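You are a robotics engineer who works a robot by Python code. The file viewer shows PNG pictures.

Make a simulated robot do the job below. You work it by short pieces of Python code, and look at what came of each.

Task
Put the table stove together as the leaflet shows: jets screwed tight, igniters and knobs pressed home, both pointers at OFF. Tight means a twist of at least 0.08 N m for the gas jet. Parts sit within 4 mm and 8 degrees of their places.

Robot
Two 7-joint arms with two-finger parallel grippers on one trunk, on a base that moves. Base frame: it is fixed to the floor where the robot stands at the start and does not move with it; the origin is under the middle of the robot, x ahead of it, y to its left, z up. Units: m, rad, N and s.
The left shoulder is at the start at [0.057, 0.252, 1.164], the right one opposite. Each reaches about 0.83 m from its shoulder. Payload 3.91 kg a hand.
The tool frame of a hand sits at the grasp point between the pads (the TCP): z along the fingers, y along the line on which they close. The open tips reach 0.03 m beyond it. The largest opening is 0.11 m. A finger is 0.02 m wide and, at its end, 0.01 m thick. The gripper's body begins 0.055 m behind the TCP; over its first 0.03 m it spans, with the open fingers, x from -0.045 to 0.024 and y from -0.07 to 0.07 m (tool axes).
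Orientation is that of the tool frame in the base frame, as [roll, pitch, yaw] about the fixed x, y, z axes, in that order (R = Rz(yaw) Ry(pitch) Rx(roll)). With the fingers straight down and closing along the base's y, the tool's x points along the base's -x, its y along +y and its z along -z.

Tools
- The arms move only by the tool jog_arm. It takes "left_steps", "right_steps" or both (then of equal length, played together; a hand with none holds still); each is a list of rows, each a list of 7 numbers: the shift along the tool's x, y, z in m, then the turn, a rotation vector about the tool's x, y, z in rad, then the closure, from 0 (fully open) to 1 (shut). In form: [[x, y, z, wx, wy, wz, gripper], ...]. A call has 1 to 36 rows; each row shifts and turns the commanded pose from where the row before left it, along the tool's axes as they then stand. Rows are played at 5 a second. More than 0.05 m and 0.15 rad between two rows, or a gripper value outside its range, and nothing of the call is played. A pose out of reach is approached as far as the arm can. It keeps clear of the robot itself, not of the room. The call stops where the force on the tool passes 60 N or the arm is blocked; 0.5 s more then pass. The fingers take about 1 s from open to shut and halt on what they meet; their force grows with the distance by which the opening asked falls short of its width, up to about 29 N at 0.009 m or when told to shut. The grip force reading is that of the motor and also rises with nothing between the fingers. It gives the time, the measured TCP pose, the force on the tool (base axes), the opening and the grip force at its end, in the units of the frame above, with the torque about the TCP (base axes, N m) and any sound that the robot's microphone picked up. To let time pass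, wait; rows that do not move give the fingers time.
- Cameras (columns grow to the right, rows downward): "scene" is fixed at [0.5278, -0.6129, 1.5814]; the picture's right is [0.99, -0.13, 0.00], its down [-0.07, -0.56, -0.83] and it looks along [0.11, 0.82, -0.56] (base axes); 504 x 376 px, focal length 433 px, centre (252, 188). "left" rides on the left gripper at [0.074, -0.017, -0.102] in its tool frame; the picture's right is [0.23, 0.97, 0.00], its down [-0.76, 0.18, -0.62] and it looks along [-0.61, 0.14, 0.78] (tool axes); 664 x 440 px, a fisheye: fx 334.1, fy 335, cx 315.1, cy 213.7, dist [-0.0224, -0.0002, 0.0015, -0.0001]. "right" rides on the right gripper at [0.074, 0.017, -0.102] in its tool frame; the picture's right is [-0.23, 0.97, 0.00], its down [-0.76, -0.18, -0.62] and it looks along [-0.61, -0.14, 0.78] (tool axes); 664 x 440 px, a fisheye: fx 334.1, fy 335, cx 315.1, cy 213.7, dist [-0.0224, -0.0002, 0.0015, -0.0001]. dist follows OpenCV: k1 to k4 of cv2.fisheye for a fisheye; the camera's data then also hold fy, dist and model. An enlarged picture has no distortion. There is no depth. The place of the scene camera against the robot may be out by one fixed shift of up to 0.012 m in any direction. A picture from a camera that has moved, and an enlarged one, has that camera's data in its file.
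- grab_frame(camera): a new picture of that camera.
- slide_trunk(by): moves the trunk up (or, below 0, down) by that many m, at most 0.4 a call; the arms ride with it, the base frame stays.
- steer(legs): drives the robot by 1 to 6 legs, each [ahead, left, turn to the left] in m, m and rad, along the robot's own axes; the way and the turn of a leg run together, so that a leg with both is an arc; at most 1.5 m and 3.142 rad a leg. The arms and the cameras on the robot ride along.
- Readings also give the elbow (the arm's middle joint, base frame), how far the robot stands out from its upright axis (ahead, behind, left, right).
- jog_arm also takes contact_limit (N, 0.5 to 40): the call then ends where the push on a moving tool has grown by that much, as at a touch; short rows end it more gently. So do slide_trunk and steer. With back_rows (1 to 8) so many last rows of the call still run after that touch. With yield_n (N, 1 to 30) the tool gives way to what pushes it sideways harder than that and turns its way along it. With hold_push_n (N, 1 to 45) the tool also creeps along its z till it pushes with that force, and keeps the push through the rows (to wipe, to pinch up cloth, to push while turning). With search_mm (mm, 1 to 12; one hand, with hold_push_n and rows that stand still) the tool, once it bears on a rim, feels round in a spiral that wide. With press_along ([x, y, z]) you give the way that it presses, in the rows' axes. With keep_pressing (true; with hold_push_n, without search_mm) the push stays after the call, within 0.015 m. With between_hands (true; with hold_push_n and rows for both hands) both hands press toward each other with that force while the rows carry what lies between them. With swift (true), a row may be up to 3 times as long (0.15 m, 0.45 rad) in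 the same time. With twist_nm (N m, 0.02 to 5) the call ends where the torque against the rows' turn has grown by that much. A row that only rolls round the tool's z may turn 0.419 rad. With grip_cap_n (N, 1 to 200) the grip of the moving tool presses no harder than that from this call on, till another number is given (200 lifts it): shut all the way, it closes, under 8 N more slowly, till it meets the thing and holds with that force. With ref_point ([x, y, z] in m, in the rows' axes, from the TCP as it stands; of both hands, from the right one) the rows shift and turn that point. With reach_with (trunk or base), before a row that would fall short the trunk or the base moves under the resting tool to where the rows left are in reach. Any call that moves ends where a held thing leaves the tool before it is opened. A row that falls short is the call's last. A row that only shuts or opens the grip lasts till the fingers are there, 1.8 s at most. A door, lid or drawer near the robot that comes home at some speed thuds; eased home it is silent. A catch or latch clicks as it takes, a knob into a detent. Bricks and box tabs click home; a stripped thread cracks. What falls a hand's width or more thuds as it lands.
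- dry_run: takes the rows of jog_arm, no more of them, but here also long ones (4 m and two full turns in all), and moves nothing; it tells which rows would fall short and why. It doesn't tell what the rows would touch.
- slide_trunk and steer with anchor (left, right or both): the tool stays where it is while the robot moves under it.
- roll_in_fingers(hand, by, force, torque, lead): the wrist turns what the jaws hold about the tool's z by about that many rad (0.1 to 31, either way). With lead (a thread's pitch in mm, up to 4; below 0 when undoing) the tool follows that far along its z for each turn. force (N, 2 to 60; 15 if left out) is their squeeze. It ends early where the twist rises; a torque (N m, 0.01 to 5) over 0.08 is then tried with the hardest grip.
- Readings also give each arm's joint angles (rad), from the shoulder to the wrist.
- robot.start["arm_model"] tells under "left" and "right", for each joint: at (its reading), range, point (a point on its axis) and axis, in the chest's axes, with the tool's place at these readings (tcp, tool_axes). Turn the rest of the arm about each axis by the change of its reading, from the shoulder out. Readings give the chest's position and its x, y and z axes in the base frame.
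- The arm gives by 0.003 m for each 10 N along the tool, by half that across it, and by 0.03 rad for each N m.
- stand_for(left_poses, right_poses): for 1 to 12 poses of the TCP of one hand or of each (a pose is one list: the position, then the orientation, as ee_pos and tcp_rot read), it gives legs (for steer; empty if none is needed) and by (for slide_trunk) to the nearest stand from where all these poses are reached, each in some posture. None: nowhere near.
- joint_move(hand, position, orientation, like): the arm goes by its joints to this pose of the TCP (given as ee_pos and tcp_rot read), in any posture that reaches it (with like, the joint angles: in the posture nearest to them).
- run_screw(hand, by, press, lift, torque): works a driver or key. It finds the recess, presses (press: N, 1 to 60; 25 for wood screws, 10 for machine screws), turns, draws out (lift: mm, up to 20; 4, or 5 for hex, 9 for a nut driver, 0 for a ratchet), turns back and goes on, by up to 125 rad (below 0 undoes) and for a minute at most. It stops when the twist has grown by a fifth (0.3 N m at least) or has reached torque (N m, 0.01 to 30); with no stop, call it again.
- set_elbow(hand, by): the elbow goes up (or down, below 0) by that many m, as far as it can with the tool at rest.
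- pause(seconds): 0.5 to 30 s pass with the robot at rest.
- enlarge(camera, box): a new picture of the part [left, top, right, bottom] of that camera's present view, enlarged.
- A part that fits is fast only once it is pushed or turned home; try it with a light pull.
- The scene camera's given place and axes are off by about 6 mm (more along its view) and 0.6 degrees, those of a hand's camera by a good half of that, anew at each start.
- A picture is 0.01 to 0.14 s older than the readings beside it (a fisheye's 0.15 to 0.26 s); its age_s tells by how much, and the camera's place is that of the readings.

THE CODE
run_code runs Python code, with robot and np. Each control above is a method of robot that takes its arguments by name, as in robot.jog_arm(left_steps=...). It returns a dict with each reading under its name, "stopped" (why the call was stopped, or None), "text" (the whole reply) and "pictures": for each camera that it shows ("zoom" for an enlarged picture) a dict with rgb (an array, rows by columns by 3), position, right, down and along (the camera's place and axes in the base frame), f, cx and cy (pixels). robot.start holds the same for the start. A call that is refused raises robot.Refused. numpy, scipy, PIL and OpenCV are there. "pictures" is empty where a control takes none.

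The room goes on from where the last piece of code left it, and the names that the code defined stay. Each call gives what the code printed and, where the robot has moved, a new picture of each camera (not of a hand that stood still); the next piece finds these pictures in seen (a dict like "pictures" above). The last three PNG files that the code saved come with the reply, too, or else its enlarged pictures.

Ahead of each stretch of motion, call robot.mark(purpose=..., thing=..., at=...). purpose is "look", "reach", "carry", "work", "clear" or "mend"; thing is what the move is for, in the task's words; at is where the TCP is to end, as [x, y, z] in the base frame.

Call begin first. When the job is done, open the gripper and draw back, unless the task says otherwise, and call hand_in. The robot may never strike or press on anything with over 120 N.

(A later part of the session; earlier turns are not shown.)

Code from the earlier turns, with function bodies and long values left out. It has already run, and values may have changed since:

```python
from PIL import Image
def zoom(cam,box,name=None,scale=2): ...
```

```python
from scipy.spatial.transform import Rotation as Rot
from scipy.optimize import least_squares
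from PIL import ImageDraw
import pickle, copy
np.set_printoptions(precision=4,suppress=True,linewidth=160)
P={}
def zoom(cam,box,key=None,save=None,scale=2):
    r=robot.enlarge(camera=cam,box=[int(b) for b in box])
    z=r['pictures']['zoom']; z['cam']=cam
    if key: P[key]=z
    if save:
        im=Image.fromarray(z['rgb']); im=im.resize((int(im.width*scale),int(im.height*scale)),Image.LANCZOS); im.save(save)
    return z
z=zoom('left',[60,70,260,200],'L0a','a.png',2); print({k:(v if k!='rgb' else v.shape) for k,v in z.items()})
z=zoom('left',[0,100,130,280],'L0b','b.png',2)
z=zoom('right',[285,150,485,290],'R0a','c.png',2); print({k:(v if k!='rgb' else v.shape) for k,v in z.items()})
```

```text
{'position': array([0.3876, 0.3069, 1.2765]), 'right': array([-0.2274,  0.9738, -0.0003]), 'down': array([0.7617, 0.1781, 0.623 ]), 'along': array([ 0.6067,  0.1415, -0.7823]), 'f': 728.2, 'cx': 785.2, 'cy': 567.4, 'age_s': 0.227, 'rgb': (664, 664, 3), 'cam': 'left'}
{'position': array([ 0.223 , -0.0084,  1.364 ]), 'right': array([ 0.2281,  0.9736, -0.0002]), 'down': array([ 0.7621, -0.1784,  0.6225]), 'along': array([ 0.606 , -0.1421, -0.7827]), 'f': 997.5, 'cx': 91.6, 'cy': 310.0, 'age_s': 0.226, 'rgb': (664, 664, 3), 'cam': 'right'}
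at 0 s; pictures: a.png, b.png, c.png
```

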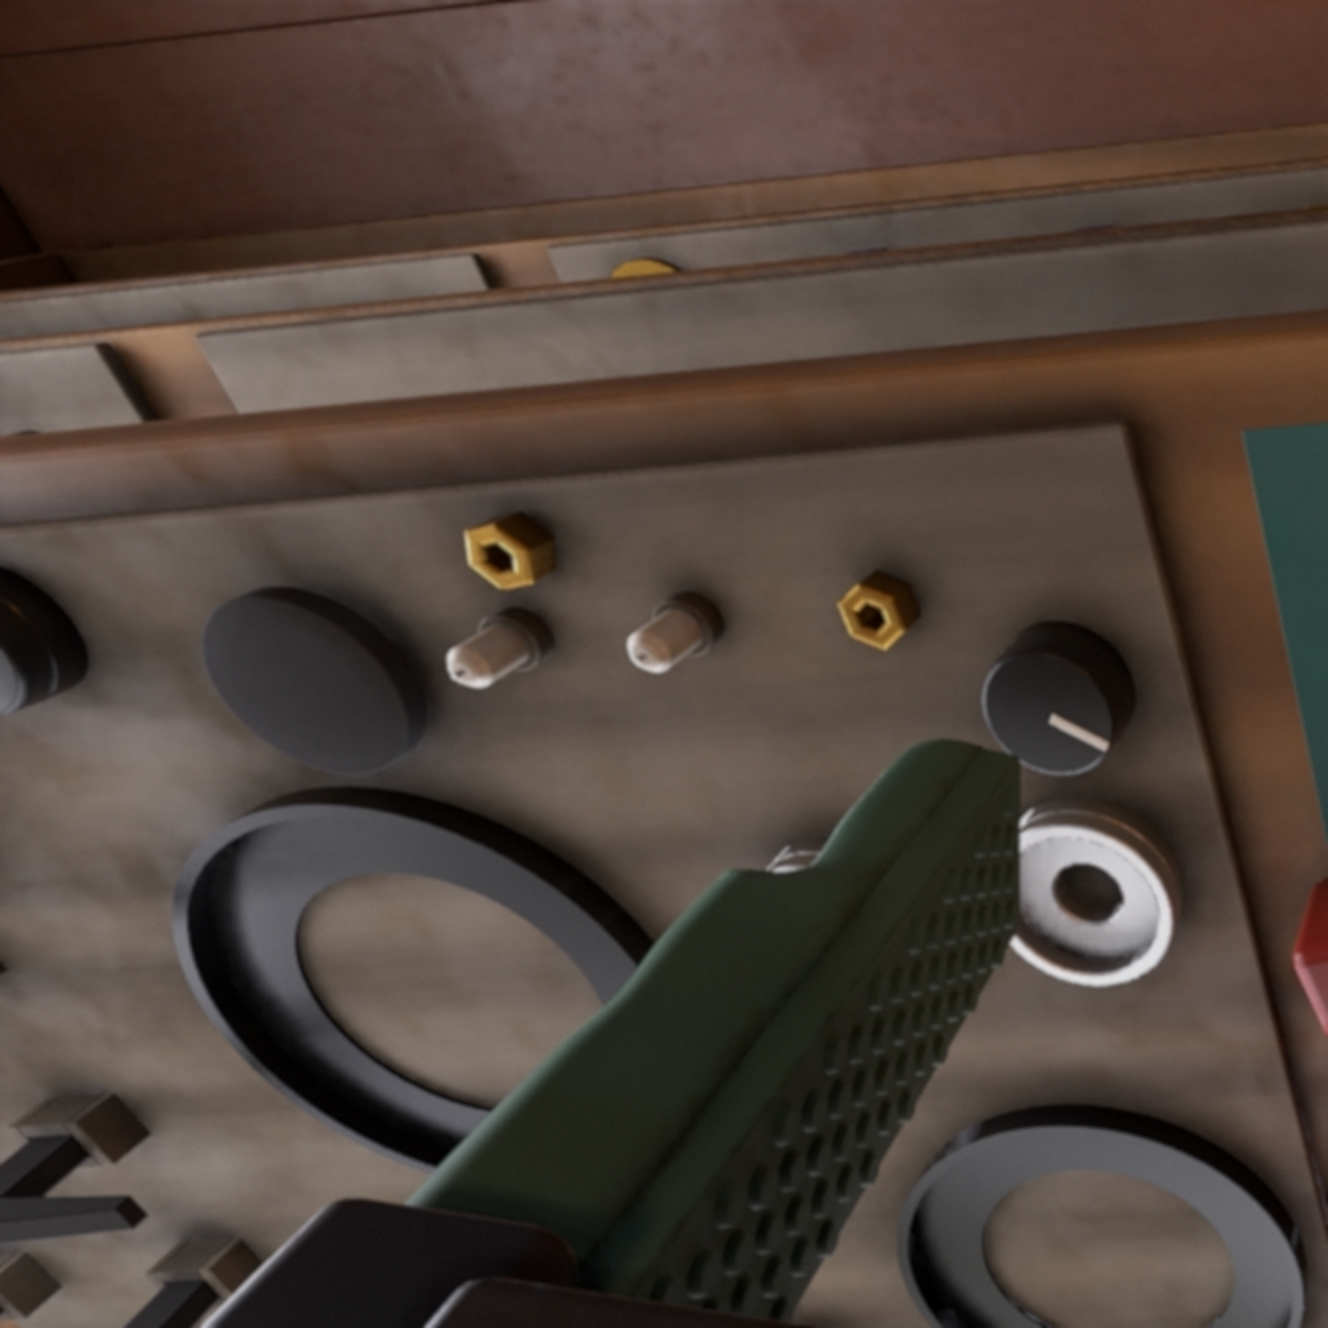

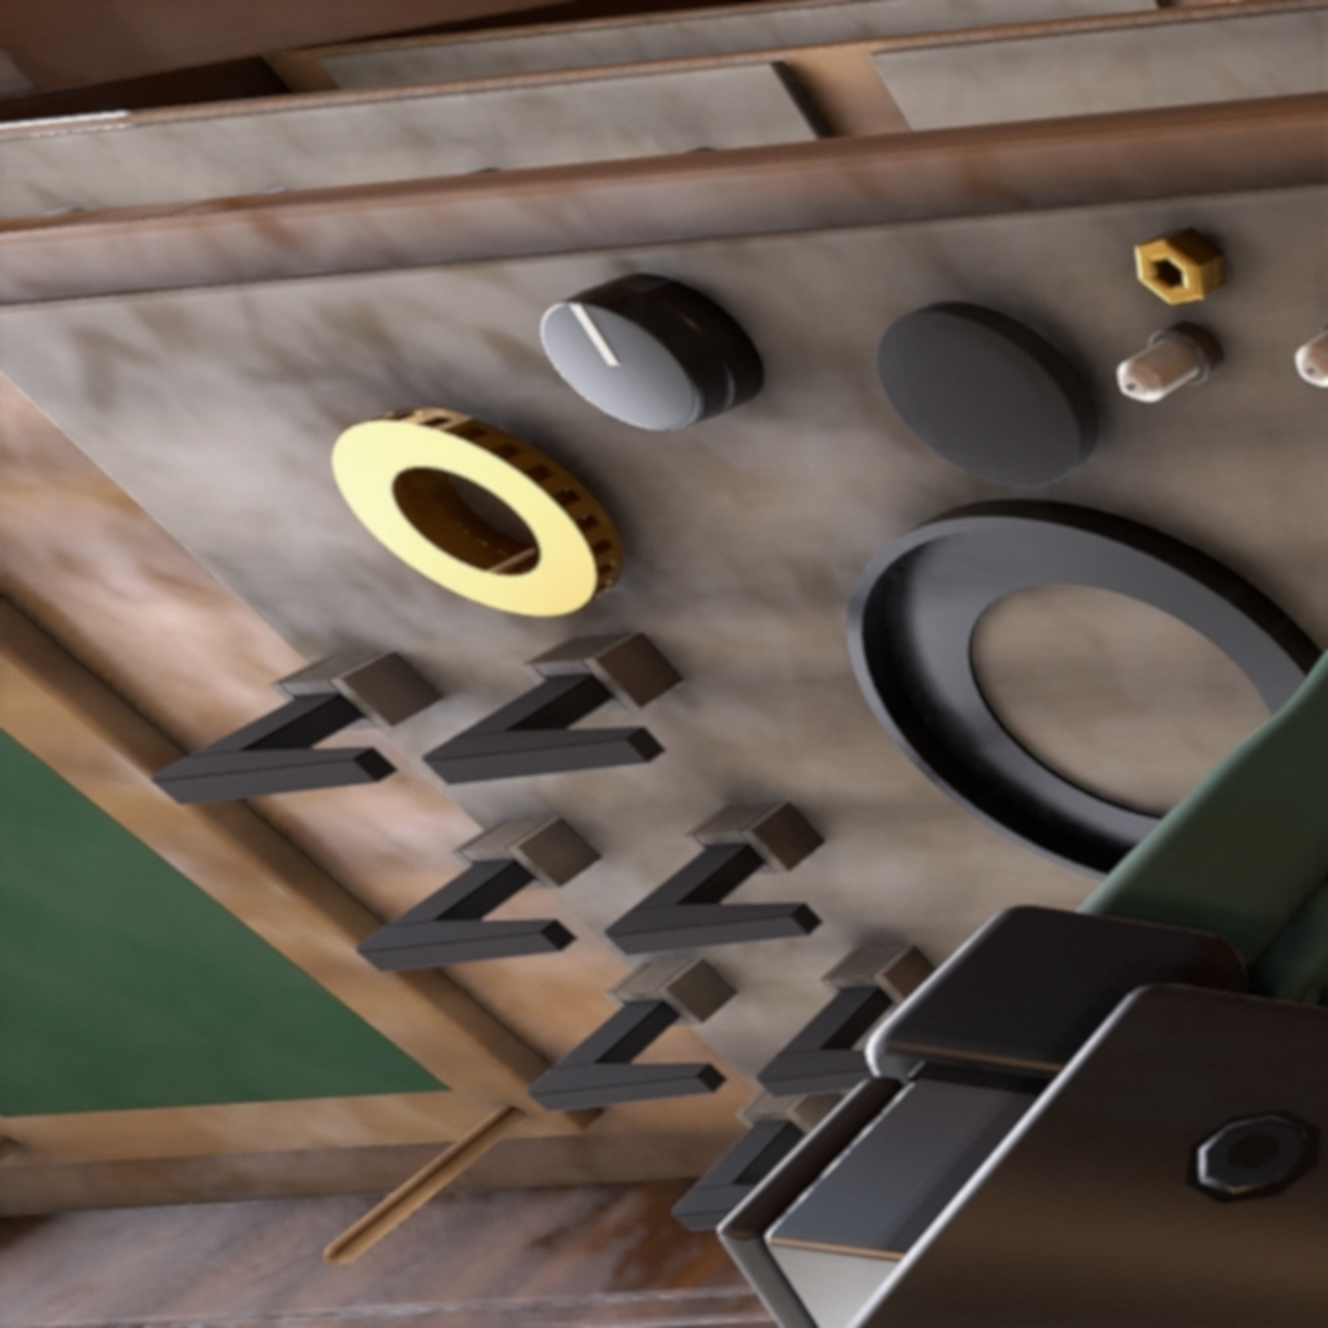

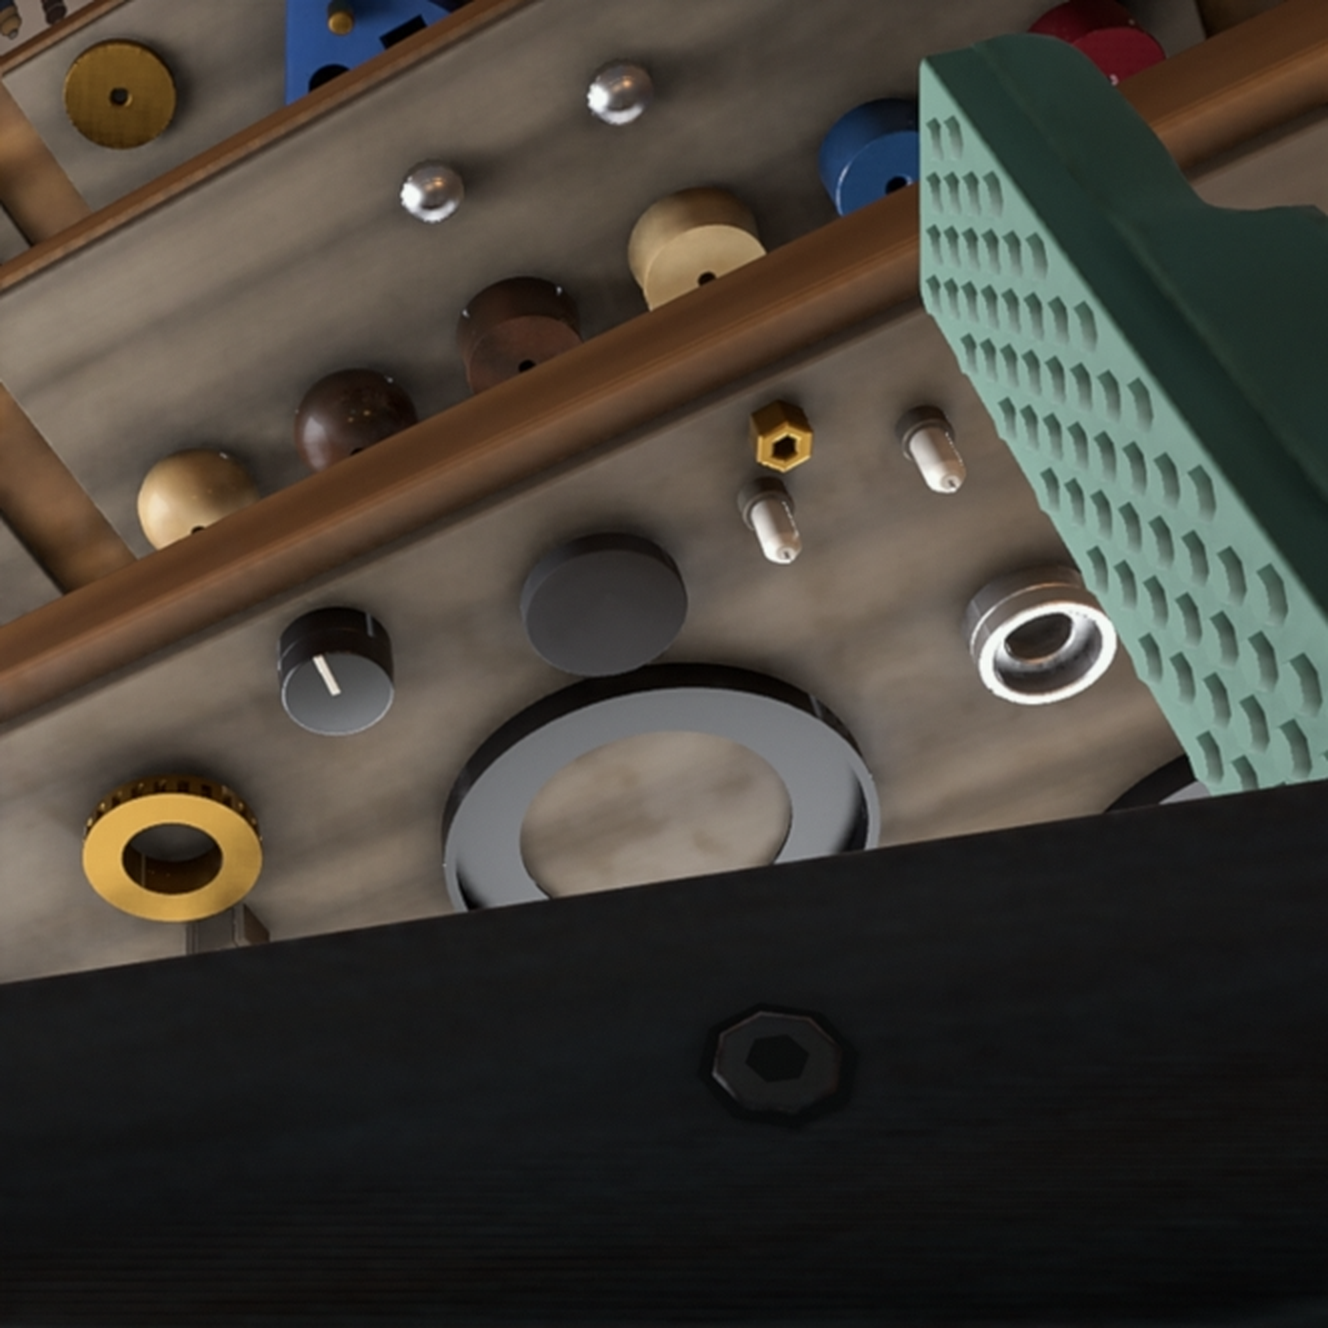

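```python
def zoom(cam,box,key=None,save=None,scale=None):
    r=robot.enlarge(camera=cam,box=[int(b) for b in box])
    z=r['pictures']['zoom']; z['cam']=cam
    if scale is None: scale=2.5 if cam=='scene' else 2
    z['disp']=scale
    if key: P[key]=z
    if save:
        im=Image.fromarray(z['rgb']); im=im.resize((int(im.width*scale),int(im.height*scale)),Image.LANCZOS); im.save(save)
    return z
for k in ['L0a','L0b','R0a']: P[k]['disp']=2
zoom('scene',[200,195,284,258],'S1');zoom('scene',[200,235,284,298],'S2')
zoom('scene',[205,130,289,193],'S3');zoom('scene',[160,100,244,163],'S4');zoom('left',[250,80,600,300],'L0c')
def ray0(z,u,v):
    s=z['disp']; x=(u/s-z['cx'])/z['f']; y=(v/s-z['cy'])/z['f']
    d=x*z['right']+y*z['down']+z['along']
    return np.array(z['position']),d/np.linalg.norm(d)
def tri(obs,rayf=None):
    rayf=rayf or ray0
    A=np.zeros((3,3));b=np.zeros(3);rs=[]
    for k,u,v in obs:
        o,d=rayf(P[k],u,v);M=np.eye(3)-np.outer(d,d);A+=M;b+=M@o;rs.append((o,M))
    p=np.linalg.solve(A,b)
    return p,[round(1000*np.linalg.norm(M@(p-o)),1) for o,M in rs]
OBS={
'jetA':[('S1',216,520),('L0a',871,617)],
'jetB':[('S2',290,298),('L0a',497,557),('R0a',784,448)],
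'ignA':[('S1',333,630),('L0a',641,657),('R0a',952,484)],
'ignB':[('S2',450,218),('L0a',460,672),('R0a',786,554)],
'knobA_in':[('S1',272,297),('L0a',1052,719)],
'knobB_in':[('S2',742,917),('L0b',615,363),('R0a',336,693)],
'studS':[('S3',588,418),('L0c',281,809)],
'studL':[('S4',574,373),('L0c',858,688)],
'sockS':[('S3',433,477),('L0c',264,754)],
'sockL':[('S4',428,417),('L0c',875,620)],
'spinF':[('S4',594,723),('L0c',547,615)],
'offF':[('S4',683,739),('L0c',543,646)],
}
for k,o in OBS.items(): print(k,*tri(o))
zoom('scene',[220,270,304,333],'S5','a.png');zoom('scene',[290,260,374,323],'S6','b.png');zoom('scene',[300,300,384,363],'S7','c.png')
```

```text
jetA [0.5421 0.1721 0.9291] [np.float64(0.4), np.float64(0.4)]
jetB [0.5472 0.0841 0.9251] [np.float64(4.3), np.float64(2.5), np.float64(6.0)]
ignA [0.5567 0.1225 0.9416] [np.float64(4.6), np.float64(2.0), np.float64(6.0)]
ignB [0.5704 0.0801 0.9411] [np.float64(4.8), np.float64(2.2), np.float64(6.3)]
knobA_in [0.5541 0.2166 0.9376] [np.float64(0.5), np.float64(0.5)]
knobB_in [ 0.5972 -0.0464  0.9324] [np.float64(3.7), np.float64(2.5), np.float64(5.4)]
studS [0.6393 0.4112 0.9741] [np.float64(3.2), np.float64(3.2)]
studL [0.5191 0.6147 0.9826] [np.float64(4.0), np.float64(4.0)]
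sockS [0.6092 0.3941 0.9748] [np.float64(2.5), np.float64(2.5)]
sockL [0.4895 0.5967 0.9845] [np.float64(2.9), np.float64(2.9)]
spinF [0.5192 0.4809 0.9753] [np.float64(2.6), np.float64(2.6)]
offF [0.5365 0.4918 0.9648] [np.float64(2.0), np.float64(2.0)]
at 0 s; pictures: a.png, b.png, c.png
```

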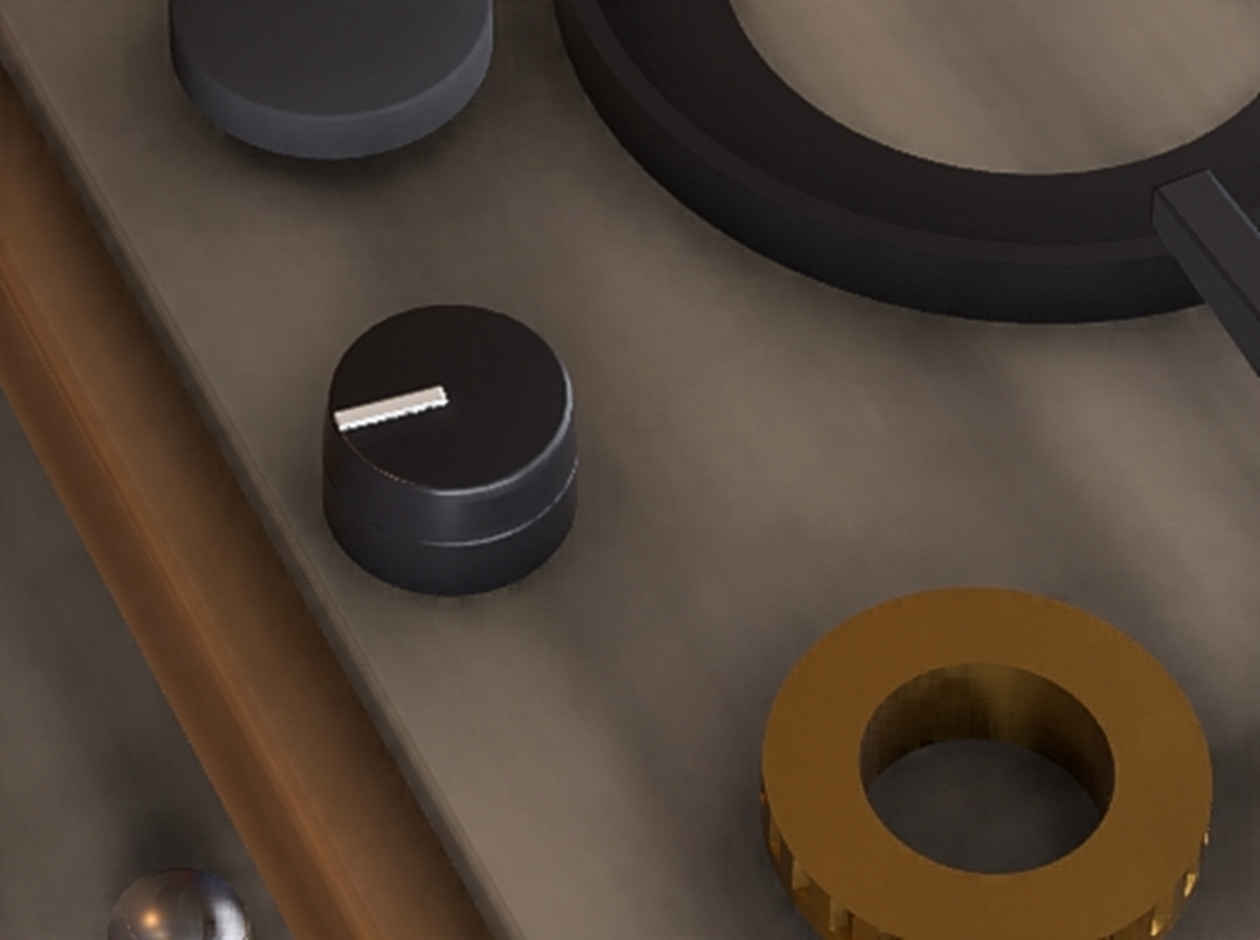

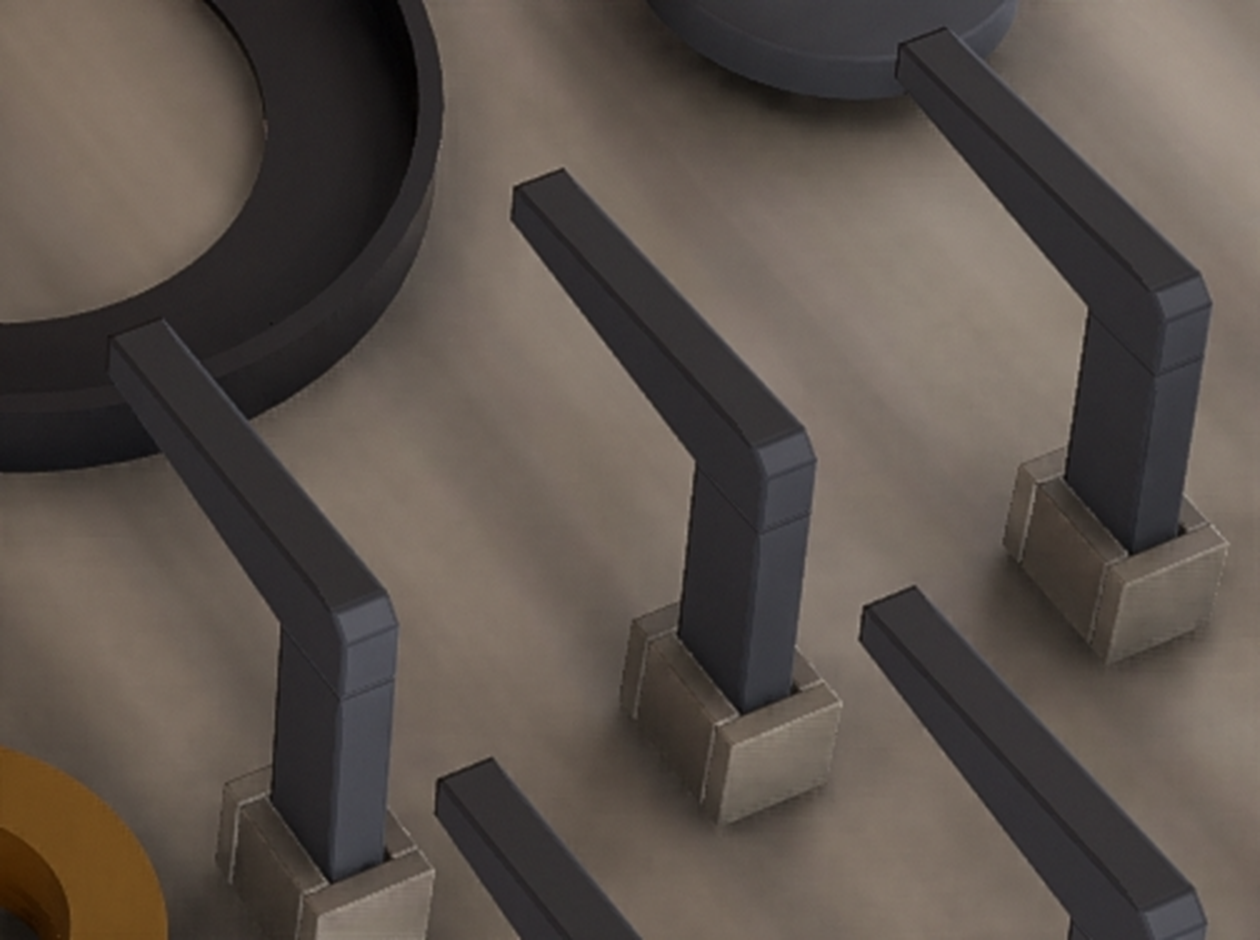

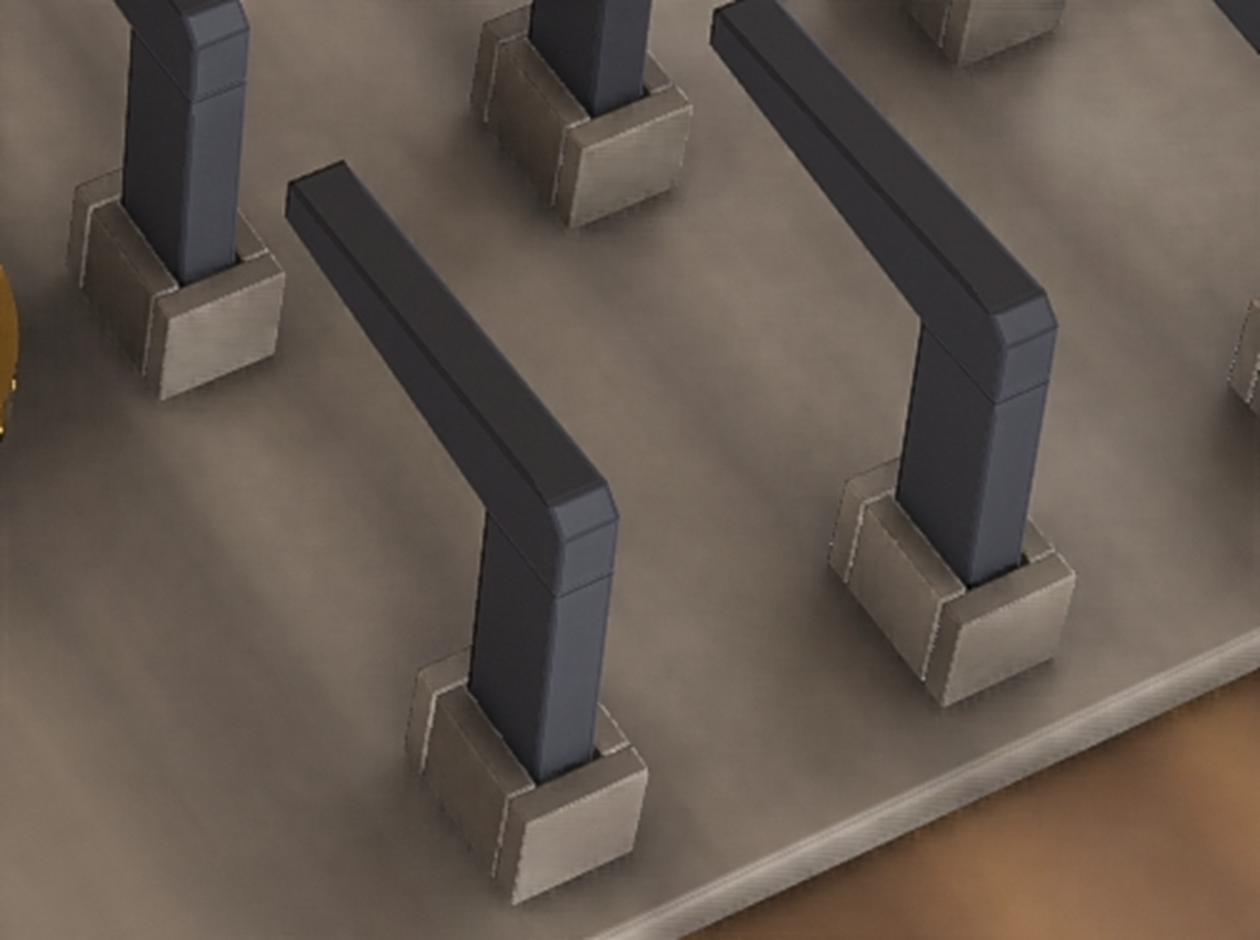

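```python
zoom('scene',[258,178,342,241],'S8','a.png');zoom('scene',[310,215,394,278],'S9','b.png');zoom('scene',[355,245,445,335],'S10','c.png')
```

```text
at 0 s; pictures: a.png, b.png, c.png
```

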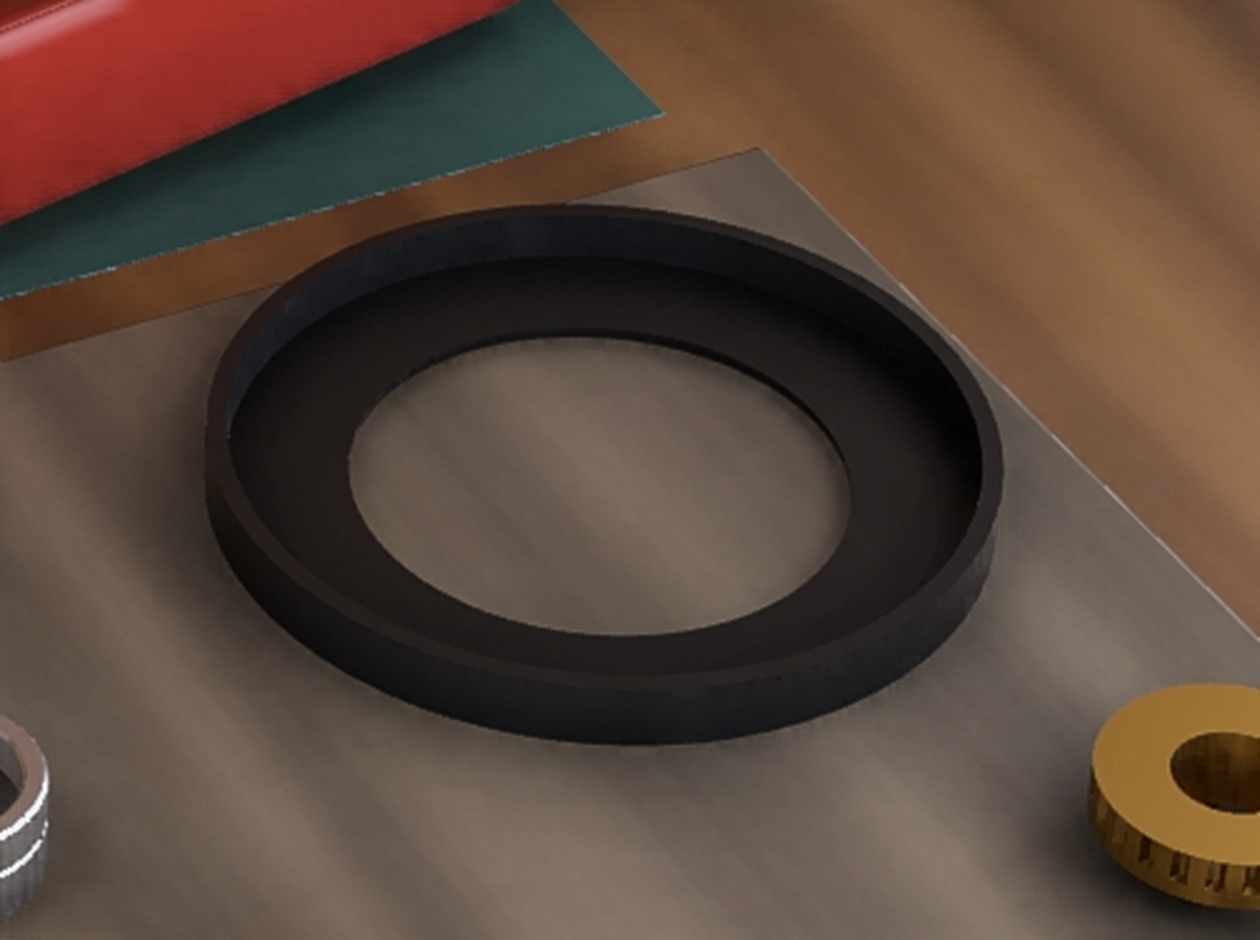

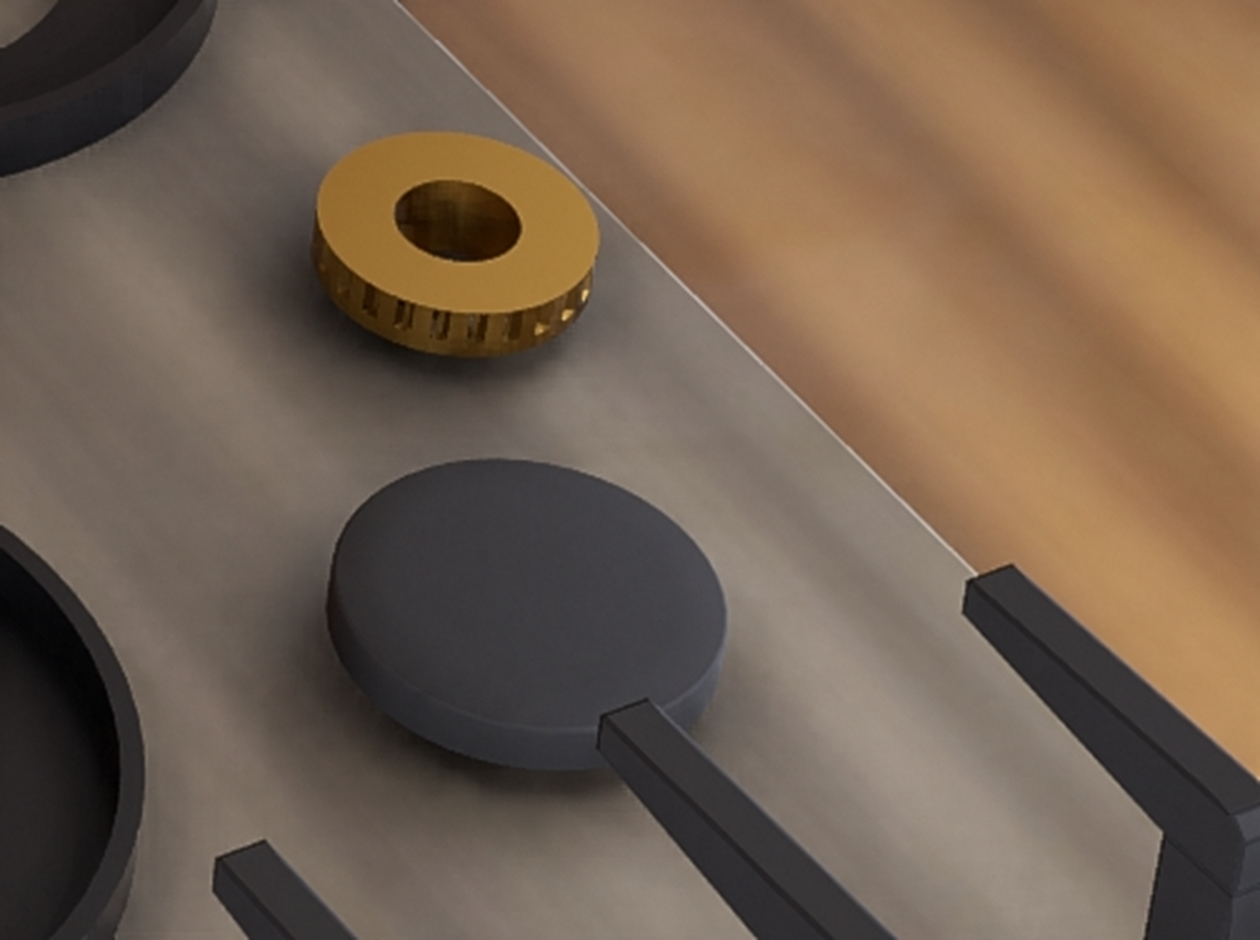

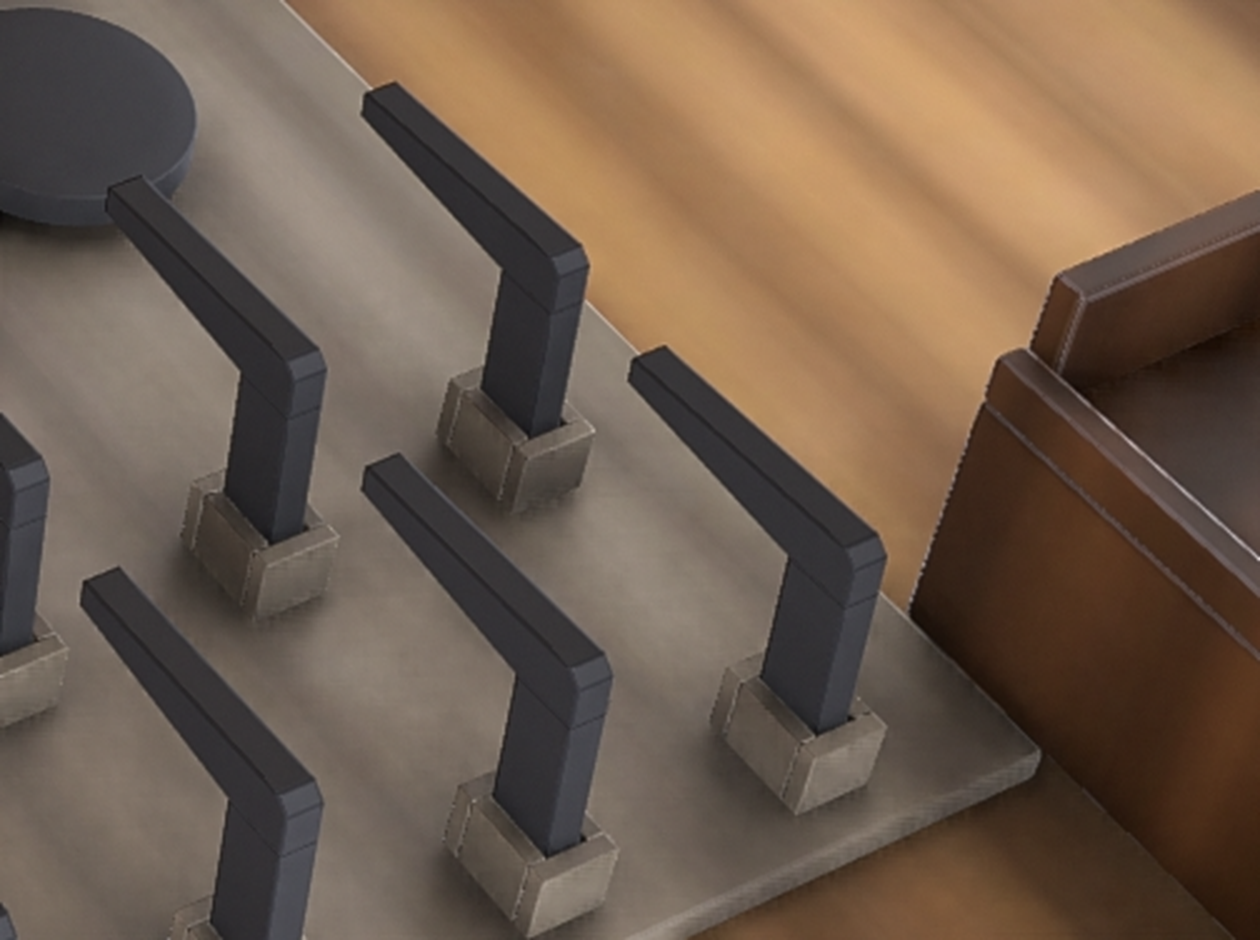

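```python
zoom('scene',[246,236,330,299],'S11','a.png');zoom('scene',[250,290,334,353],'S12','b.png');zoom('scene',[140,30,370,210],'S13','c.png')
```

```text
at 0 s; pictures: a.png, b.png, c.png
```

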